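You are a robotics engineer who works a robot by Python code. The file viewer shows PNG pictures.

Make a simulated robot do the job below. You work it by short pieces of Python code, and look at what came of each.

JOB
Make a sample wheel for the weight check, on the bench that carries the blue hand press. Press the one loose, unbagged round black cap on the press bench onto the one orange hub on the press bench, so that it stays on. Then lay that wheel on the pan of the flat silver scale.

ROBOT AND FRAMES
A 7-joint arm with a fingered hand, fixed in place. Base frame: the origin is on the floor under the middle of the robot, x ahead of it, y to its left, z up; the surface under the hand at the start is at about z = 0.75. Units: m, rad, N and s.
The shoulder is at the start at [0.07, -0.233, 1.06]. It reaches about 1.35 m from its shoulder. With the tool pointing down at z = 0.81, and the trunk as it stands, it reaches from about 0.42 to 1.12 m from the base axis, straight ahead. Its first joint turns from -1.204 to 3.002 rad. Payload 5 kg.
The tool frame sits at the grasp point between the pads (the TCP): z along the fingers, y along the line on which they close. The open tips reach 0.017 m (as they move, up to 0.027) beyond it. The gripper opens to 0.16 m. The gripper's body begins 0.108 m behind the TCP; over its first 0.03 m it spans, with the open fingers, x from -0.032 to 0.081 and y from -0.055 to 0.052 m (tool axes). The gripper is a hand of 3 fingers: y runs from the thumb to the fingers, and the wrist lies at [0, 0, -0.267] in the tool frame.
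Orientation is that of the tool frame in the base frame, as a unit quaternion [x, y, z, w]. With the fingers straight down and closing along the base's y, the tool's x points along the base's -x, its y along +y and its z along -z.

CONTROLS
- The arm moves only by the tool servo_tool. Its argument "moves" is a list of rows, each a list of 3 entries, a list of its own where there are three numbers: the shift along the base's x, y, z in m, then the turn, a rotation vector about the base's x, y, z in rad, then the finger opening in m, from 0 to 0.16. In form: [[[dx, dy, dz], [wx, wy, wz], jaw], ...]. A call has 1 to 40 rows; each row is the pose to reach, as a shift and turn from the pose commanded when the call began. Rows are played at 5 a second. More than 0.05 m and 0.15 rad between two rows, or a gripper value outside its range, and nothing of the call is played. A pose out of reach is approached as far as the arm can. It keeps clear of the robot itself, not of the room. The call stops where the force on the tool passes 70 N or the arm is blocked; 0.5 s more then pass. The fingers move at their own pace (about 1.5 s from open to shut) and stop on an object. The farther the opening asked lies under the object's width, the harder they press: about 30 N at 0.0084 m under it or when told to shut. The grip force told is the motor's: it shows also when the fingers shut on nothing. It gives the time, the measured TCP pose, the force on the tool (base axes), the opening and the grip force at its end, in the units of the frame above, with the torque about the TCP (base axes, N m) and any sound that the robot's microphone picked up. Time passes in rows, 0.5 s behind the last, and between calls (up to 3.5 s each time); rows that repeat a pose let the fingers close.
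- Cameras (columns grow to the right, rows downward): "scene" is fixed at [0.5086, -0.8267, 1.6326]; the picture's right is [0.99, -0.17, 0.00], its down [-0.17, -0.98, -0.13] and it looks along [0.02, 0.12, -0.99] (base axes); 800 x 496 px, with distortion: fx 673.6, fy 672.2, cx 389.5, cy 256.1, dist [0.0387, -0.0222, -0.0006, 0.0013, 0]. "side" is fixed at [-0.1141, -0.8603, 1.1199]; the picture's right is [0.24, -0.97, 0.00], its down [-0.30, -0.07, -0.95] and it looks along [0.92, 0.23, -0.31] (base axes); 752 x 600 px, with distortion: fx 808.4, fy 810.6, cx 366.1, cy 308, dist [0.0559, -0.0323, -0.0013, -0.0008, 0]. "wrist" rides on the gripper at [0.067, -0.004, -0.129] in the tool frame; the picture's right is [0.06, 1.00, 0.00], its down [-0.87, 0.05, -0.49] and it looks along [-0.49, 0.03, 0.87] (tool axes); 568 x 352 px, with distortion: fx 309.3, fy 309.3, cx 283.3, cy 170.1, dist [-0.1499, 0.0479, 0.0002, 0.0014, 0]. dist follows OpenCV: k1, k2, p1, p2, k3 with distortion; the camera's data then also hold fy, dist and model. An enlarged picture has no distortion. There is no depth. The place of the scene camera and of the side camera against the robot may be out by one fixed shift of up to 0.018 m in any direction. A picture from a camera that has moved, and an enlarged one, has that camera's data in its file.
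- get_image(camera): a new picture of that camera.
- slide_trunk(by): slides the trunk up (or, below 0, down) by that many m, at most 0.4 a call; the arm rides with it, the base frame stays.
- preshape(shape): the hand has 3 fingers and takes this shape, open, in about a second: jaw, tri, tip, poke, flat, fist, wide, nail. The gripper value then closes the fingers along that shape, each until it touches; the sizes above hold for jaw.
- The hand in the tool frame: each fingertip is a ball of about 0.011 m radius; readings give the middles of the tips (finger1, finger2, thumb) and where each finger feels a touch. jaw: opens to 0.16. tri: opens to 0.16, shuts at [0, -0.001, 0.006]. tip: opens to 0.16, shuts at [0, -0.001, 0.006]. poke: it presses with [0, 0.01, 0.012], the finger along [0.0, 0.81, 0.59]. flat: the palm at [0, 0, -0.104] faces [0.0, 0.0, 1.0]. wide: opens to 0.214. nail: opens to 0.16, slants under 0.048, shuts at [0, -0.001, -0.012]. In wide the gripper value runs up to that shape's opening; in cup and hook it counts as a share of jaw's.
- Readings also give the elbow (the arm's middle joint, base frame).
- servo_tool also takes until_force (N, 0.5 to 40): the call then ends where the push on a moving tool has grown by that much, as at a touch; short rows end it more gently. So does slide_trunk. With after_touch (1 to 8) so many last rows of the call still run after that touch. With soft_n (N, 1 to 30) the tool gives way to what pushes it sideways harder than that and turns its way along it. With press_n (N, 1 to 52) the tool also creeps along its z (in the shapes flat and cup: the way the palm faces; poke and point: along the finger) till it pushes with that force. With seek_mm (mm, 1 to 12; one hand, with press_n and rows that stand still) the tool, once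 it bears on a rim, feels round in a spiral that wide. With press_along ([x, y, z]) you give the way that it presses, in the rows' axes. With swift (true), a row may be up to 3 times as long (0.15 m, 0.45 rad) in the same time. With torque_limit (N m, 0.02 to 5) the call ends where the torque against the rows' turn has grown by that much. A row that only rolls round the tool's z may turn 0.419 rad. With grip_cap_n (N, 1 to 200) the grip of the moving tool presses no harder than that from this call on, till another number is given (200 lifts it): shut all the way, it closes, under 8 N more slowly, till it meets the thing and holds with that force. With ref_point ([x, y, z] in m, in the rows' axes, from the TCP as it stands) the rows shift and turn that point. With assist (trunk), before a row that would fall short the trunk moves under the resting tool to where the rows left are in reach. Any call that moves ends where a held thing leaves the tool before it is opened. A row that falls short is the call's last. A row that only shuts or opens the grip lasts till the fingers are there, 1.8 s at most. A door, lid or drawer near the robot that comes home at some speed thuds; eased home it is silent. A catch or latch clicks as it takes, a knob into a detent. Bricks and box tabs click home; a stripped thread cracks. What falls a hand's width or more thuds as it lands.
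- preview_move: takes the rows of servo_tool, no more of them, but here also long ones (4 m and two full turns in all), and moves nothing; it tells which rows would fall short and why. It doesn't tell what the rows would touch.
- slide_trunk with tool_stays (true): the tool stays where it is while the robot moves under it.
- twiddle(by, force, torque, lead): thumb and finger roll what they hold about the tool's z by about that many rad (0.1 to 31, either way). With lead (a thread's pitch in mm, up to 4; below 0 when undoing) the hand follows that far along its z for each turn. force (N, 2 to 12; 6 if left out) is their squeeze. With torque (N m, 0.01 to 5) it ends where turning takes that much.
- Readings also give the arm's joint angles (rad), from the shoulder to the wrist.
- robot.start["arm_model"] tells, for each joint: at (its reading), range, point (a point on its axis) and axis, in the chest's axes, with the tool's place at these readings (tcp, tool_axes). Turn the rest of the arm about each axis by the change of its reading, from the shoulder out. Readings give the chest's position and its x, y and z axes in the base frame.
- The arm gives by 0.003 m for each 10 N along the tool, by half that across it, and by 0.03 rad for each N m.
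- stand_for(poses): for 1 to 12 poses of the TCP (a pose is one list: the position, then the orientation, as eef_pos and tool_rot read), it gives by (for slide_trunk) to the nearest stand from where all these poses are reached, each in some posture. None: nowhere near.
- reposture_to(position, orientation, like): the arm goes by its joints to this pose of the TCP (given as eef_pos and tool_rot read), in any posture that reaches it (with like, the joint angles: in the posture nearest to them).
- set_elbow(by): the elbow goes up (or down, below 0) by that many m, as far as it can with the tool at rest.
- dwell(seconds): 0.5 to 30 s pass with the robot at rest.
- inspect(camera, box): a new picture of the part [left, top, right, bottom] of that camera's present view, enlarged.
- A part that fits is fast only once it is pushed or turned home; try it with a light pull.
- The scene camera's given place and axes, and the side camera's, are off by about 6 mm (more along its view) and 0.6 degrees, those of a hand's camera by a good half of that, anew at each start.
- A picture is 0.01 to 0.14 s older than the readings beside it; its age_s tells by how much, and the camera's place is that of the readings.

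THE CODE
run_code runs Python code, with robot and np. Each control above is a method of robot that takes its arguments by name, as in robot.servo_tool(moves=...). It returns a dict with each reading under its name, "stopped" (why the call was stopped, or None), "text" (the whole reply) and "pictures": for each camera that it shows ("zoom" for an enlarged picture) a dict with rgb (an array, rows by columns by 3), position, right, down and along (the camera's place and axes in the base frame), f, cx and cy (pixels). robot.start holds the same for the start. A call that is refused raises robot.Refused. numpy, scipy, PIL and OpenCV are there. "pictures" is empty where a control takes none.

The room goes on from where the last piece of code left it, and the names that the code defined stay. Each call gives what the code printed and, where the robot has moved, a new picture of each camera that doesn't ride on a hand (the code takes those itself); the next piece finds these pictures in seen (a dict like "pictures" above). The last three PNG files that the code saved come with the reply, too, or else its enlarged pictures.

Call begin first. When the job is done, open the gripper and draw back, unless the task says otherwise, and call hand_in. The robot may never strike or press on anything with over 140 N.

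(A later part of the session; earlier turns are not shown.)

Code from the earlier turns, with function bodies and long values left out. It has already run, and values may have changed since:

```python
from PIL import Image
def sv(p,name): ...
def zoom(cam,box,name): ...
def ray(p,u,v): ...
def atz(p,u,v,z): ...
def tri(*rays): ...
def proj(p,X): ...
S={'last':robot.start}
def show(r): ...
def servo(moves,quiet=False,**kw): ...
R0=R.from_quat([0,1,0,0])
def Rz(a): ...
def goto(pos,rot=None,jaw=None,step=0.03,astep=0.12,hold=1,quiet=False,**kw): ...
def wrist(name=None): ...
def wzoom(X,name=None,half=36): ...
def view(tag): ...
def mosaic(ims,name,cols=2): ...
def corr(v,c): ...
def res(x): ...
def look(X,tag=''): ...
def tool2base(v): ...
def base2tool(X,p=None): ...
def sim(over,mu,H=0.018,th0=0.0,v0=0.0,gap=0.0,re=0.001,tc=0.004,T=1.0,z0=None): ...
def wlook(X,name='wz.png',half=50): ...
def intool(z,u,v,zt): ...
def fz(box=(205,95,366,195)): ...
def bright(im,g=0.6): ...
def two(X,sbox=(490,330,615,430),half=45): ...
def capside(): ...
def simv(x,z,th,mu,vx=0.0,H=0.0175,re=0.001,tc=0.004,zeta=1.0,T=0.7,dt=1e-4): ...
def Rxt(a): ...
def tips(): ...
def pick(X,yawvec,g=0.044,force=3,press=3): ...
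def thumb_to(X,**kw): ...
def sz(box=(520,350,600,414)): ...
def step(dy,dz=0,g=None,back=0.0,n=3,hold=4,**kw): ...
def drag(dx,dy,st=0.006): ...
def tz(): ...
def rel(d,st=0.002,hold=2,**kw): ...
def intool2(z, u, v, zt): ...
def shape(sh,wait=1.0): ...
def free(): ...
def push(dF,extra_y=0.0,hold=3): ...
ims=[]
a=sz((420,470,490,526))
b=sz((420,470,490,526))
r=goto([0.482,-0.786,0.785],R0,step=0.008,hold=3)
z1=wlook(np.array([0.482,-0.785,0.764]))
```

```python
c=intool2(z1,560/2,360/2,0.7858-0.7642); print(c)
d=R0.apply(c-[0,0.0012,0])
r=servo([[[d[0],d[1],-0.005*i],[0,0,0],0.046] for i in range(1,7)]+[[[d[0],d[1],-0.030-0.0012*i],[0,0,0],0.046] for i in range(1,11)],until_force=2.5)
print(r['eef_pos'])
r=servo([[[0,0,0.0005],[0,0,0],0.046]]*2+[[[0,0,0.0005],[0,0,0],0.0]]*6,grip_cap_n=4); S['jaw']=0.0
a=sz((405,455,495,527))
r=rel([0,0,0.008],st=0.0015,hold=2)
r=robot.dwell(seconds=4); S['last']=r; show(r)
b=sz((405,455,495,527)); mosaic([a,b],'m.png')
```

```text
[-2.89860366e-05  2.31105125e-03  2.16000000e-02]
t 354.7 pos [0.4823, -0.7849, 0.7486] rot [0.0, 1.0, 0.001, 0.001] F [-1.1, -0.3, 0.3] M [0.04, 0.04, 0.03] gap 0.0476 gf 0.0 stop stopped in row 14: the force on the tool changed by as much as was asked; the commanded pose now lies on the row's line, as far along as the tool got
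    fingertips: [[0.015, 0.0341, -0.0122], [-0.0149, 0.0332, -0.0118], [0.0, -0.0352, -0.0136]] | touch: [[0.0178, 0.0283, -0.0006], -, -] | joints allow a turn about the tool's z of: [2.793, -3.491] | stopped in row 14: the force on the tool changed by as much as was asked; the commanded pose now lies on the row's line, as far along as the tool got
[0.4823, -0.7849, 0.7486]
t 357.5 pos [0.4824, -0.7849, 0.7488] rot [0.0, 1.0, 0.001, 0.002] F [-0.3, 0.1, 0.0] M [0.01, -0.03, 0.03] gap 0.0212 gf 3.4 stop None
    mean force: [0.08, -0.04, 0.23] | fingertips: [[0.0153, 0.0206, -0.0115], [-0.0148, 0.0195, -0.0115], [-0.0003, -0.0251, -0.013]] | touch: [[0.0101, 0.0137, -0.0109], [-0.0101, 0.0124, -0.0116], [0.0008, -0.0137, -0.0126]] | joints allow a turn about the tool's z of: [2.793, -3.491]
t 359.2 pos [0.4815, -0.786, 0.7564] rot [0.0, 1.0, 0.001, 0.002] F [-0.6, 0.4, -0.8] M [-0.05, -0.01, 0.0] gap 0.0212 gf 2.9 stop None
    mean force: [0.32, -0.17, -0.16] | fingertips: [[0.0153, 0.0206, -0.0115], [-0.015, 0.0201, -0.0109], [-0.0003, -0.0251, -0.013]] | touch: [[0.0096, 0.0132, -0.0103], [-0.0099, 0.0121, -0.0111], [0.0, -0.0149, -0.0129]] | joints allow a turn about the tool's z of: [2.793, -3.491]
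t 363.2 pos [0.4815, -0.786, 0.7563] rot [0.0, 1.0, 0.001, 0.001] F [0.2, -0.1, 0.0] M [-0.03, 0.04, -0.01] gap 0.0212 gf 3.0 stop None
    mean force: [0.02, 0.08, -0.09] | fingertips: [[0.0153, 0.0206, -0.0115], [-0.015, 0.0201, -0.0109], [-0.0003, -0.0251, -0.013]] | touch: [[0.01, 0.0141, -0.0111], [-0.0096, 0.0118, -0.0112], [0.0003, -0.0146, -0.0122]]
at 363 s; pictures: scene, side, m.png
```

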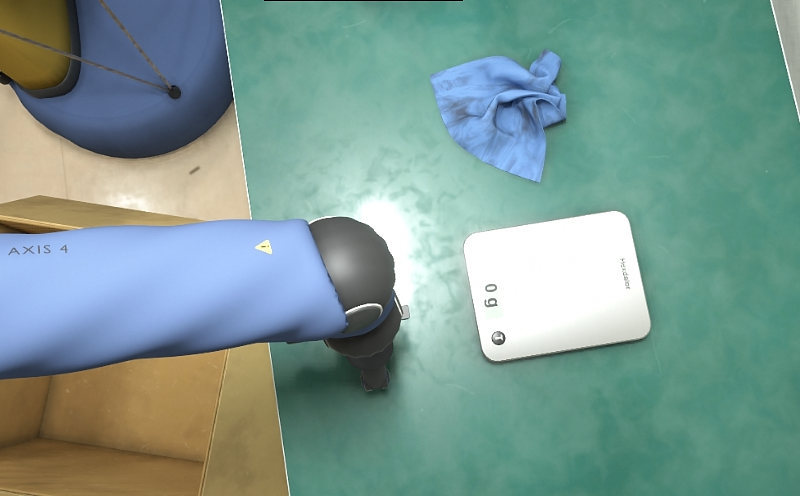

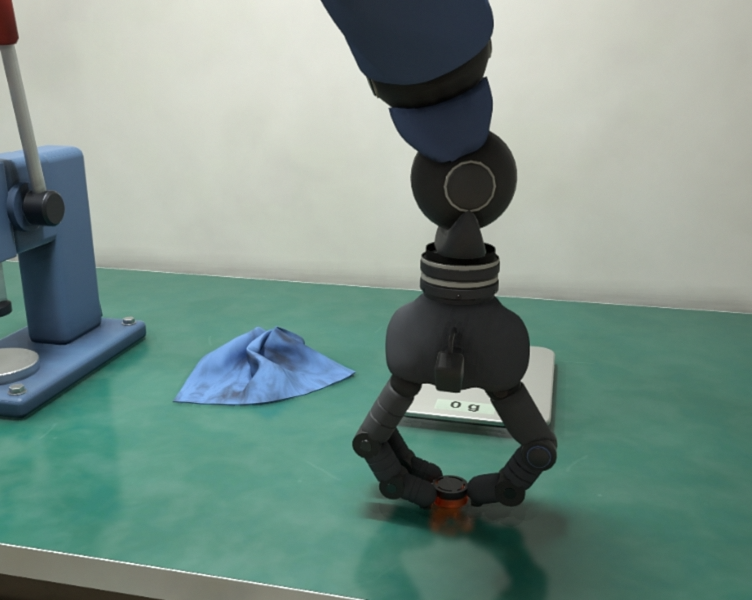

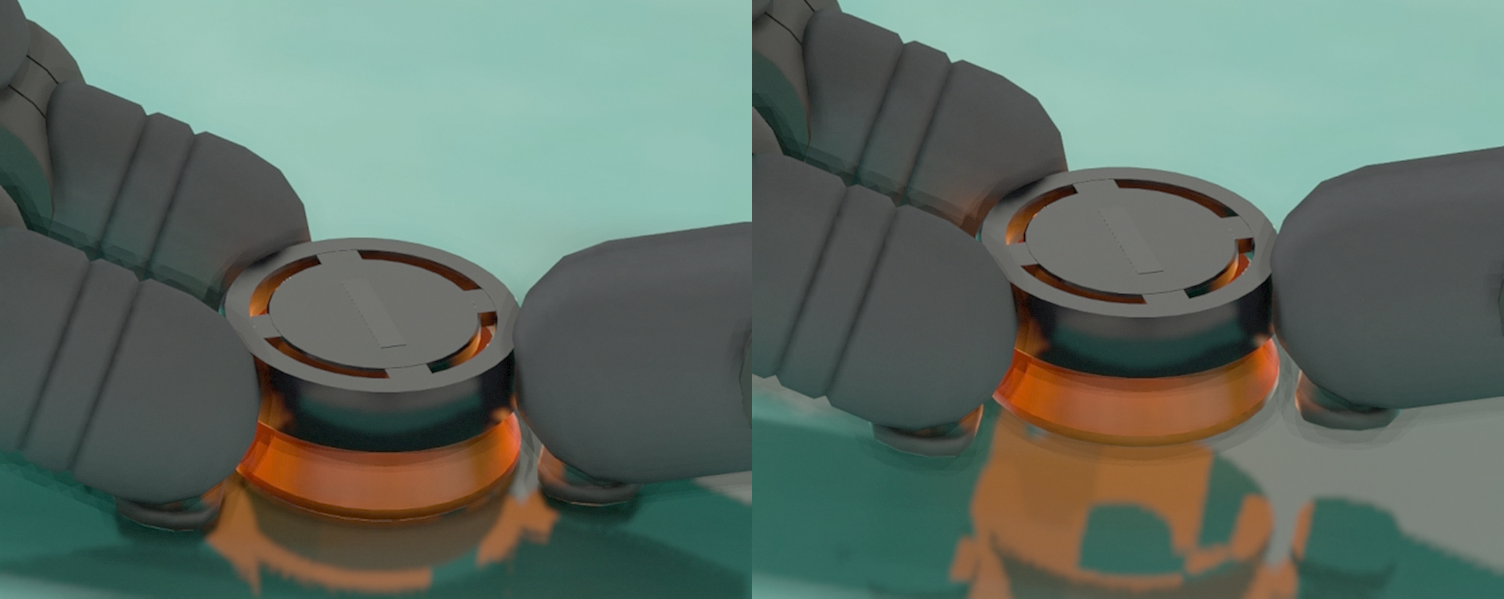

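```python
r=goto([0.55,-0.78,0.760],R0,step=0.006,hold=0)
if not r['stopped']: r=goto([0.575,-0.78,0.785],R0,step=0.005,hold=0)
if not r['stopped']: r=goto([0.729,-0.779,0.785],R0,step=0.007,hold=1)
if not r['stopped']: r=goto([0.729,-0.779,0.773],R0,step=0.003,hold=1,until_force=2.5)
Image.fromarray(sz((415,310,535,406))).save('sz.png')
```

```text
t 366.0 pos [0.551, -0.7793, 0.7613] rot [0.0, 1.0, 0.001, 0.001] F [0.5, -0.3, 0.5] M [0.02, -0.02, 0.03] gap 0.0205 gf 4.3 stop None
    fingertips: [[0.0153, 0.0206, -0.0115], [-0.015, 0.0192, -0.0119], [-0.0003, -0.0251, -0.013]] | touch: [[0.0097, 0.0118, -0.0121], [-0.0093, 0.0109, -0.0122], [0.0002, -0.0145, -0.0129]] | joints allow a turn about the tool's z of: [2.793, -3.665]
t 367.9 pos [0.5733, -0.7806, 0.7852] rot [0.0, 1.0, -0.003, -0.001] F [-0.2, 0.1, 0.4] M [0.0, -0.03, 0.03] gap 0.0205 gf 4.2 stop None
    fingertips: [[0.0153, 0.0206, -0.0115], [-0.015, 0.0192, -0.0119], [-0.0003, -0.0251, -0.013]] | touch: [[0.01, 0.0123, -0.0114], [-0.01, 0.0118, -0.0116], [0.0002, -0.015, -0.0126]] | joints allow a turn about the tool's z of: [2.793, -3.665]
t 372.9 pos [0.7313, -0.7781, 0.7856] rot [0.0, 1.0, 0.001, 0.002] F [0.2, -0.1, 0.1] M [0.01, 0.04, -0.01] gap 0.0205 gf 3.9 stop None
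    fingertips: [[0.0153, 0.0206, -0.0115], [-0.015, 0.0192, -0.0119], [-0.0003, -0.0251, -0.013]] | touch: [[0.0097, 0.011, -0.0126], [-0.0099, 0.012, -0.0114], [-0.0001, -0.0146, -0.0123]] | joints allow a turn about the tool's z of: [2.793, -3.665]
t 374.6 pos [0.7284, -0.7795, 0.7734] rot [0.0, 1.0, 0.002, -0.002] F [0.3, 0.6, -0.1] M [0.0, 0.0, -0.01] gap 0.0205 gf 4.5 stop None
    fingertips: [[0.0153, 0.0206, -0.0115], [-0.015, 0.0192, -0.0119], [-0.0003, -0.0251, -0.013]] | touch: [[0.0096, 0.0115, -0.0126], [-0.01, 0.0116, -0.0113], [0.0002, -0.015, -0.0123]] | joints allow a turn about the tool's z of: [2.793, -3.665]
at 375 s; pictures: scene, side, sz.png
```

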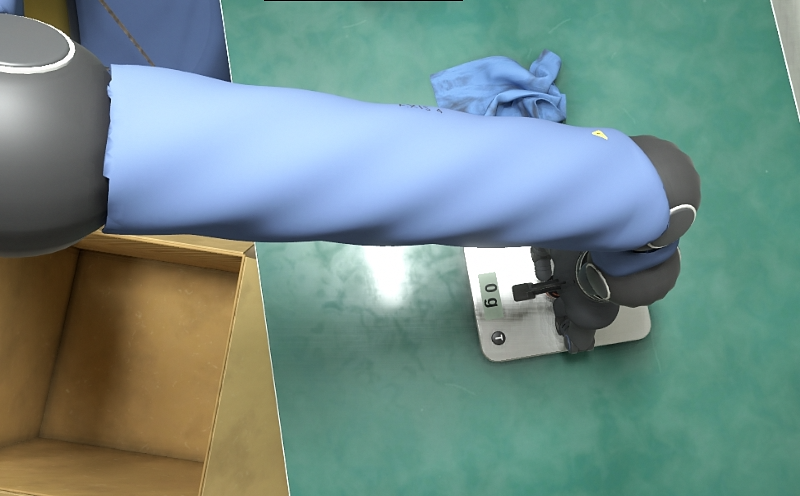

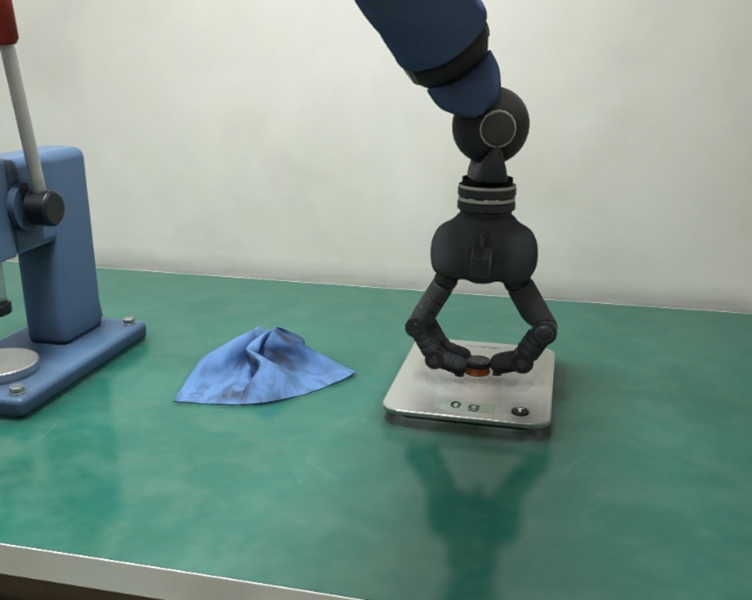

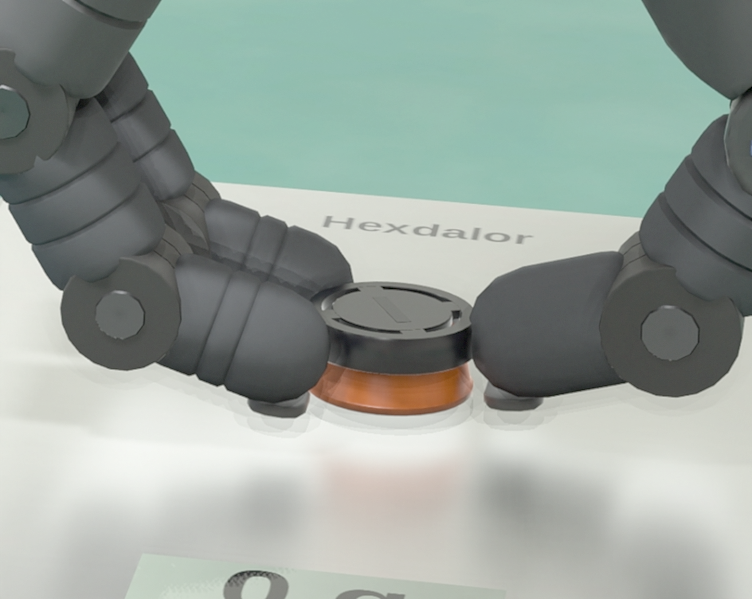

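```python
r=servo([[[0,0,-0.0006*i],[0,0,0],0.0] for i in range(1,17)],until_force=2.0)
print(r['eef_pos'])
if r['eef_pos'][2]<0.769:
    r=servo([[[0,0,0.0004],[0,0,0],g] for g in (0.025,0.03,0.036,0.043,0.043)]); S['jaw']=0.043
    r=rel([0,0,0.03],st=0.006,hold=0)
    r=rel([0,0,0.10],st=0.025,hold=0)
    r=robot.preshape(shape='jaw'); S['last']=r; S['jaw']=0.16
    r=goto([0.64,-0.72,1.0],R0,jaw=0.16,hold=3,grip_cap_n=200)
    r=robot.dwell(seconds=3); S['last']=r; show(r)
Image.fromarray(sz((400,335,560,440))).save('sz.png')
Image.fromarray(sz((447,345,509,395))).save('sz2.png')
wrist('w.png')
```

```text
t 377.6 pos [0.7288, -0.7789, 0.7668] rot [0.0, 1.0, 0.002, -0.002] F [0.5, -0.7, 0.3] M [0.03, 0.02, 0.0] gap 0.0206 gf 3.7 stop stopped in row 13: the force on the tool changed by as much as was asked; the commanded pose now lies on the row's line, as far along as the tool got
    fingertips: [[0.0153, 0.0206, -0.0115], [-0.015, 0.0192, -0.0119], [-0.0003, -0.0251, -0.013]] | touch: [[0.0096, 0.0121, -0.0124], [-0.0099, 0.012, -0.0114], [-0.0003, -0.0141, -0.0124]] | joints allow a turn about the tool's z of: [2.793, -3.665] | stopped in row 13: the force on the tool changed by as much as was asked; the commanded pose now lies on the row's line, as far along as the tool got
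[0.7288, -0.7789, 0.7668]
t 379.9 pos [0.7277, -0.7802, 0.7656] rot [0.0, 1.0, 0.002, -0.002] F [-0.3, -0.3, 0.9] M [0.0, 0.01, 0.01] gap 0.0419 gf 0.0 stop None
    mean force: [0.03, -0.16, 0.33] | fingertips: [[0.0156, 0.0322, -0.0122], [-0.0153, 0.0332, -0.0122], [0.0, -0.0328, -0.013]] | touch: [-, [-0.0211, 0.0278, -0.0007], -] | joints allow a turn about the tool's z of: [2.793, -3.665]
t 381.3 pos [0.7279, -0.7803, 0.7976] rot [0.0, 1.0, 0.002, -0.002] F [-0.1, -0.9, 0.1] M [0.04, 0.0, 0.04] gap 0.042 gf 0.1 stop None
    fingertips: [[0.0156, 0.0322, -0.0122], [-0.015, 0.0326, -0.0118], [0.0, -0.0328, -0.013]] | joints allow a turn about the tool's z of: [2.793, -3.665]
t 382.7 pos [0.7291, -0.7799, 0.896] rot [0.0, 1.0, -0.001, -0.001] F [-0.7, 0.0, -0.2] M [0.02, -0.05, 0.04] gap 0.042 gf 0.0 stop None
    fingertips: [[0.0156, 0.0322, -0.0122], [-0.015, 0.0326, -0.0118], [0.0, -0.0328, -0.013]] | joints allow a turn about the tool's z of: [2.967, -3.491]
t 385.6 pos [0.6391, -0.7198, 0.9995] rot [0.0, 1.0, 0.001, -0.001] F [0.6, 0.1, 0.1] M [0.02, -0.02, 0.02] gap 0.1596 gf 0.1 stop None
    mean force: [-0.05, 0.14, 0.19] | fingertips: [[0.015, 0.0902, 0.0056], [-0.0146, 0.0909, 0.0062], [0.0001, -0.0919, 0.0047]] | joints allow a turn about the tool's z of: [2.793, -3.491]
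t 388.6 pos [0.6392, -0.7198, 0.9995] rot [0.0, 1.0, 0.001, -0.001] F [0.0, 0.7, 0.6] M [0.02, 0.01, 0.01] gap 0.1596 gf 0.0 stop None
    mean force: [0.13, 0.09, -0.01] | fingertips: [[0.015, 0.0902, 0.0056], [-0.0146, 0.0909, 0.0062], [0.0001, -0.0919, 0.0047]]
at 389 s; pictures: scene, side, sz.png, sz2.png, w.png
```

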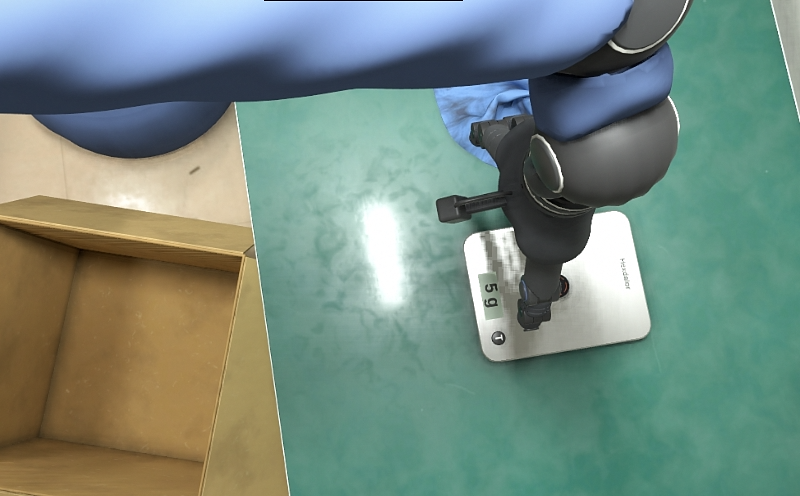

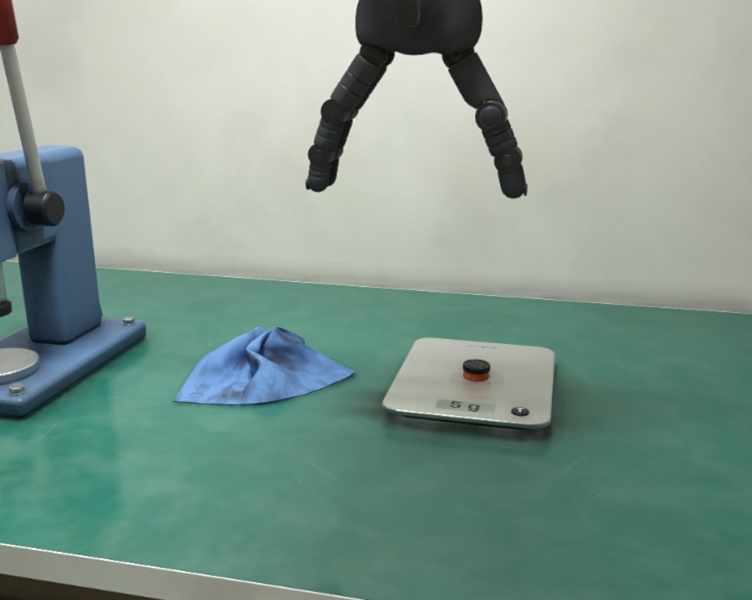

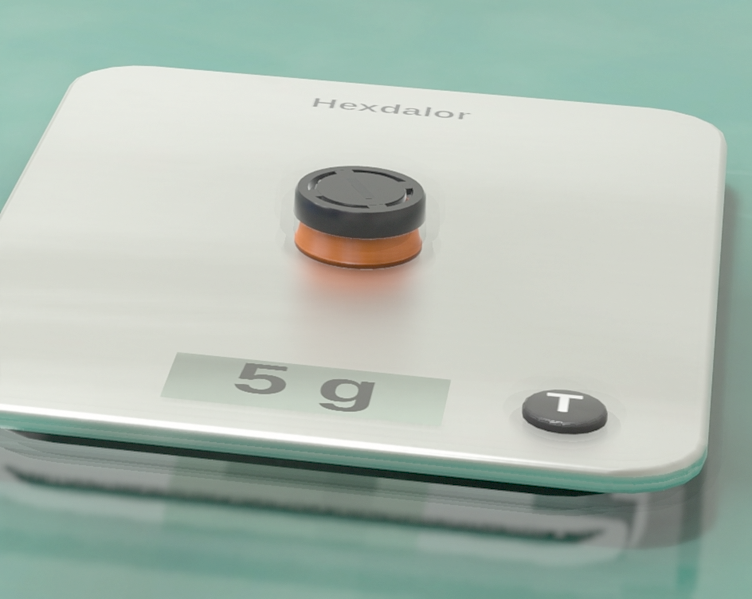

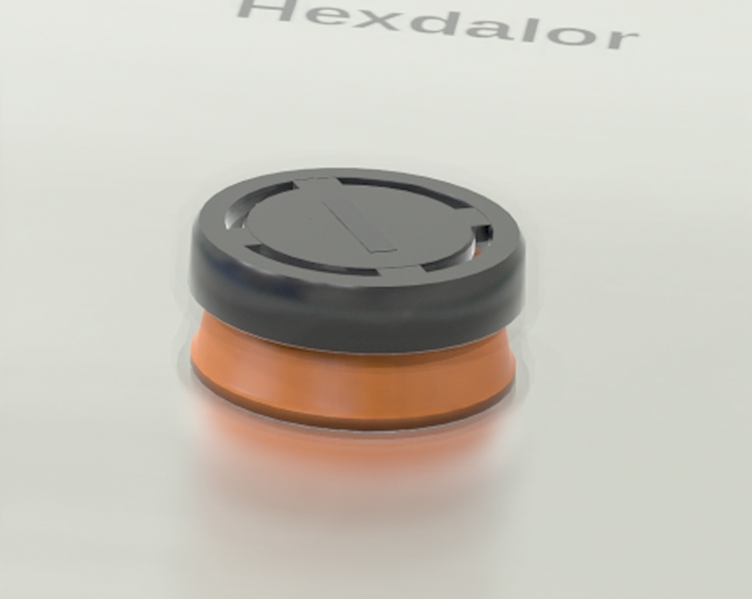

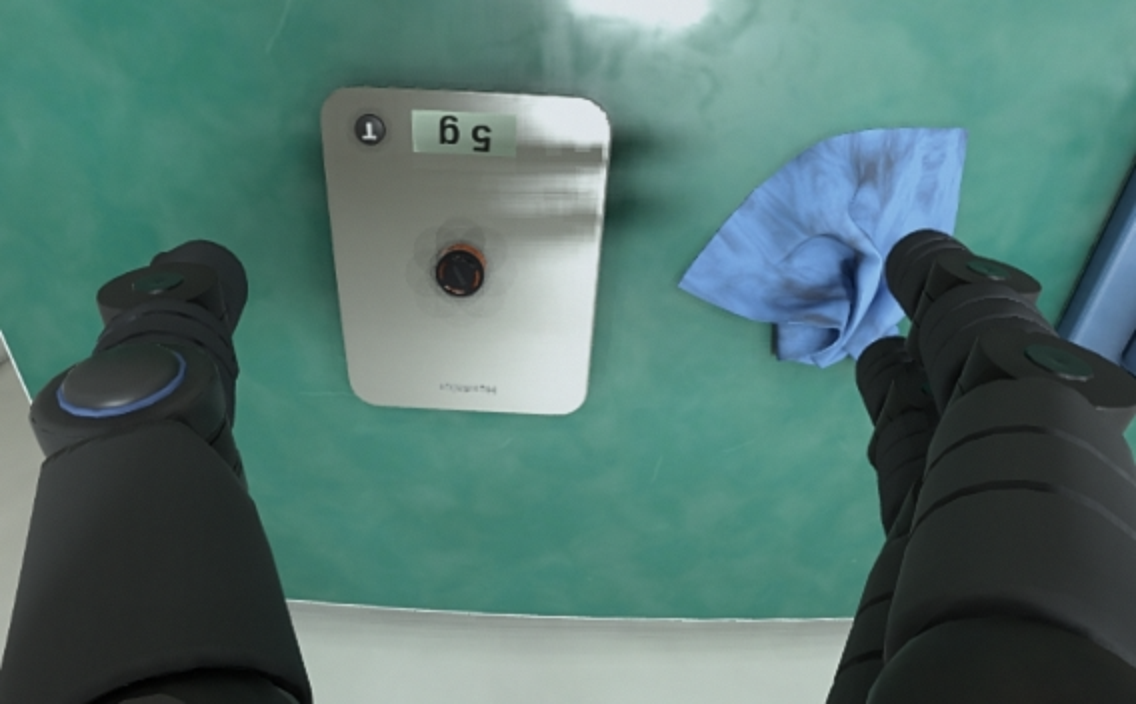

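Request:
hand_in()

```text
Handed in.
```

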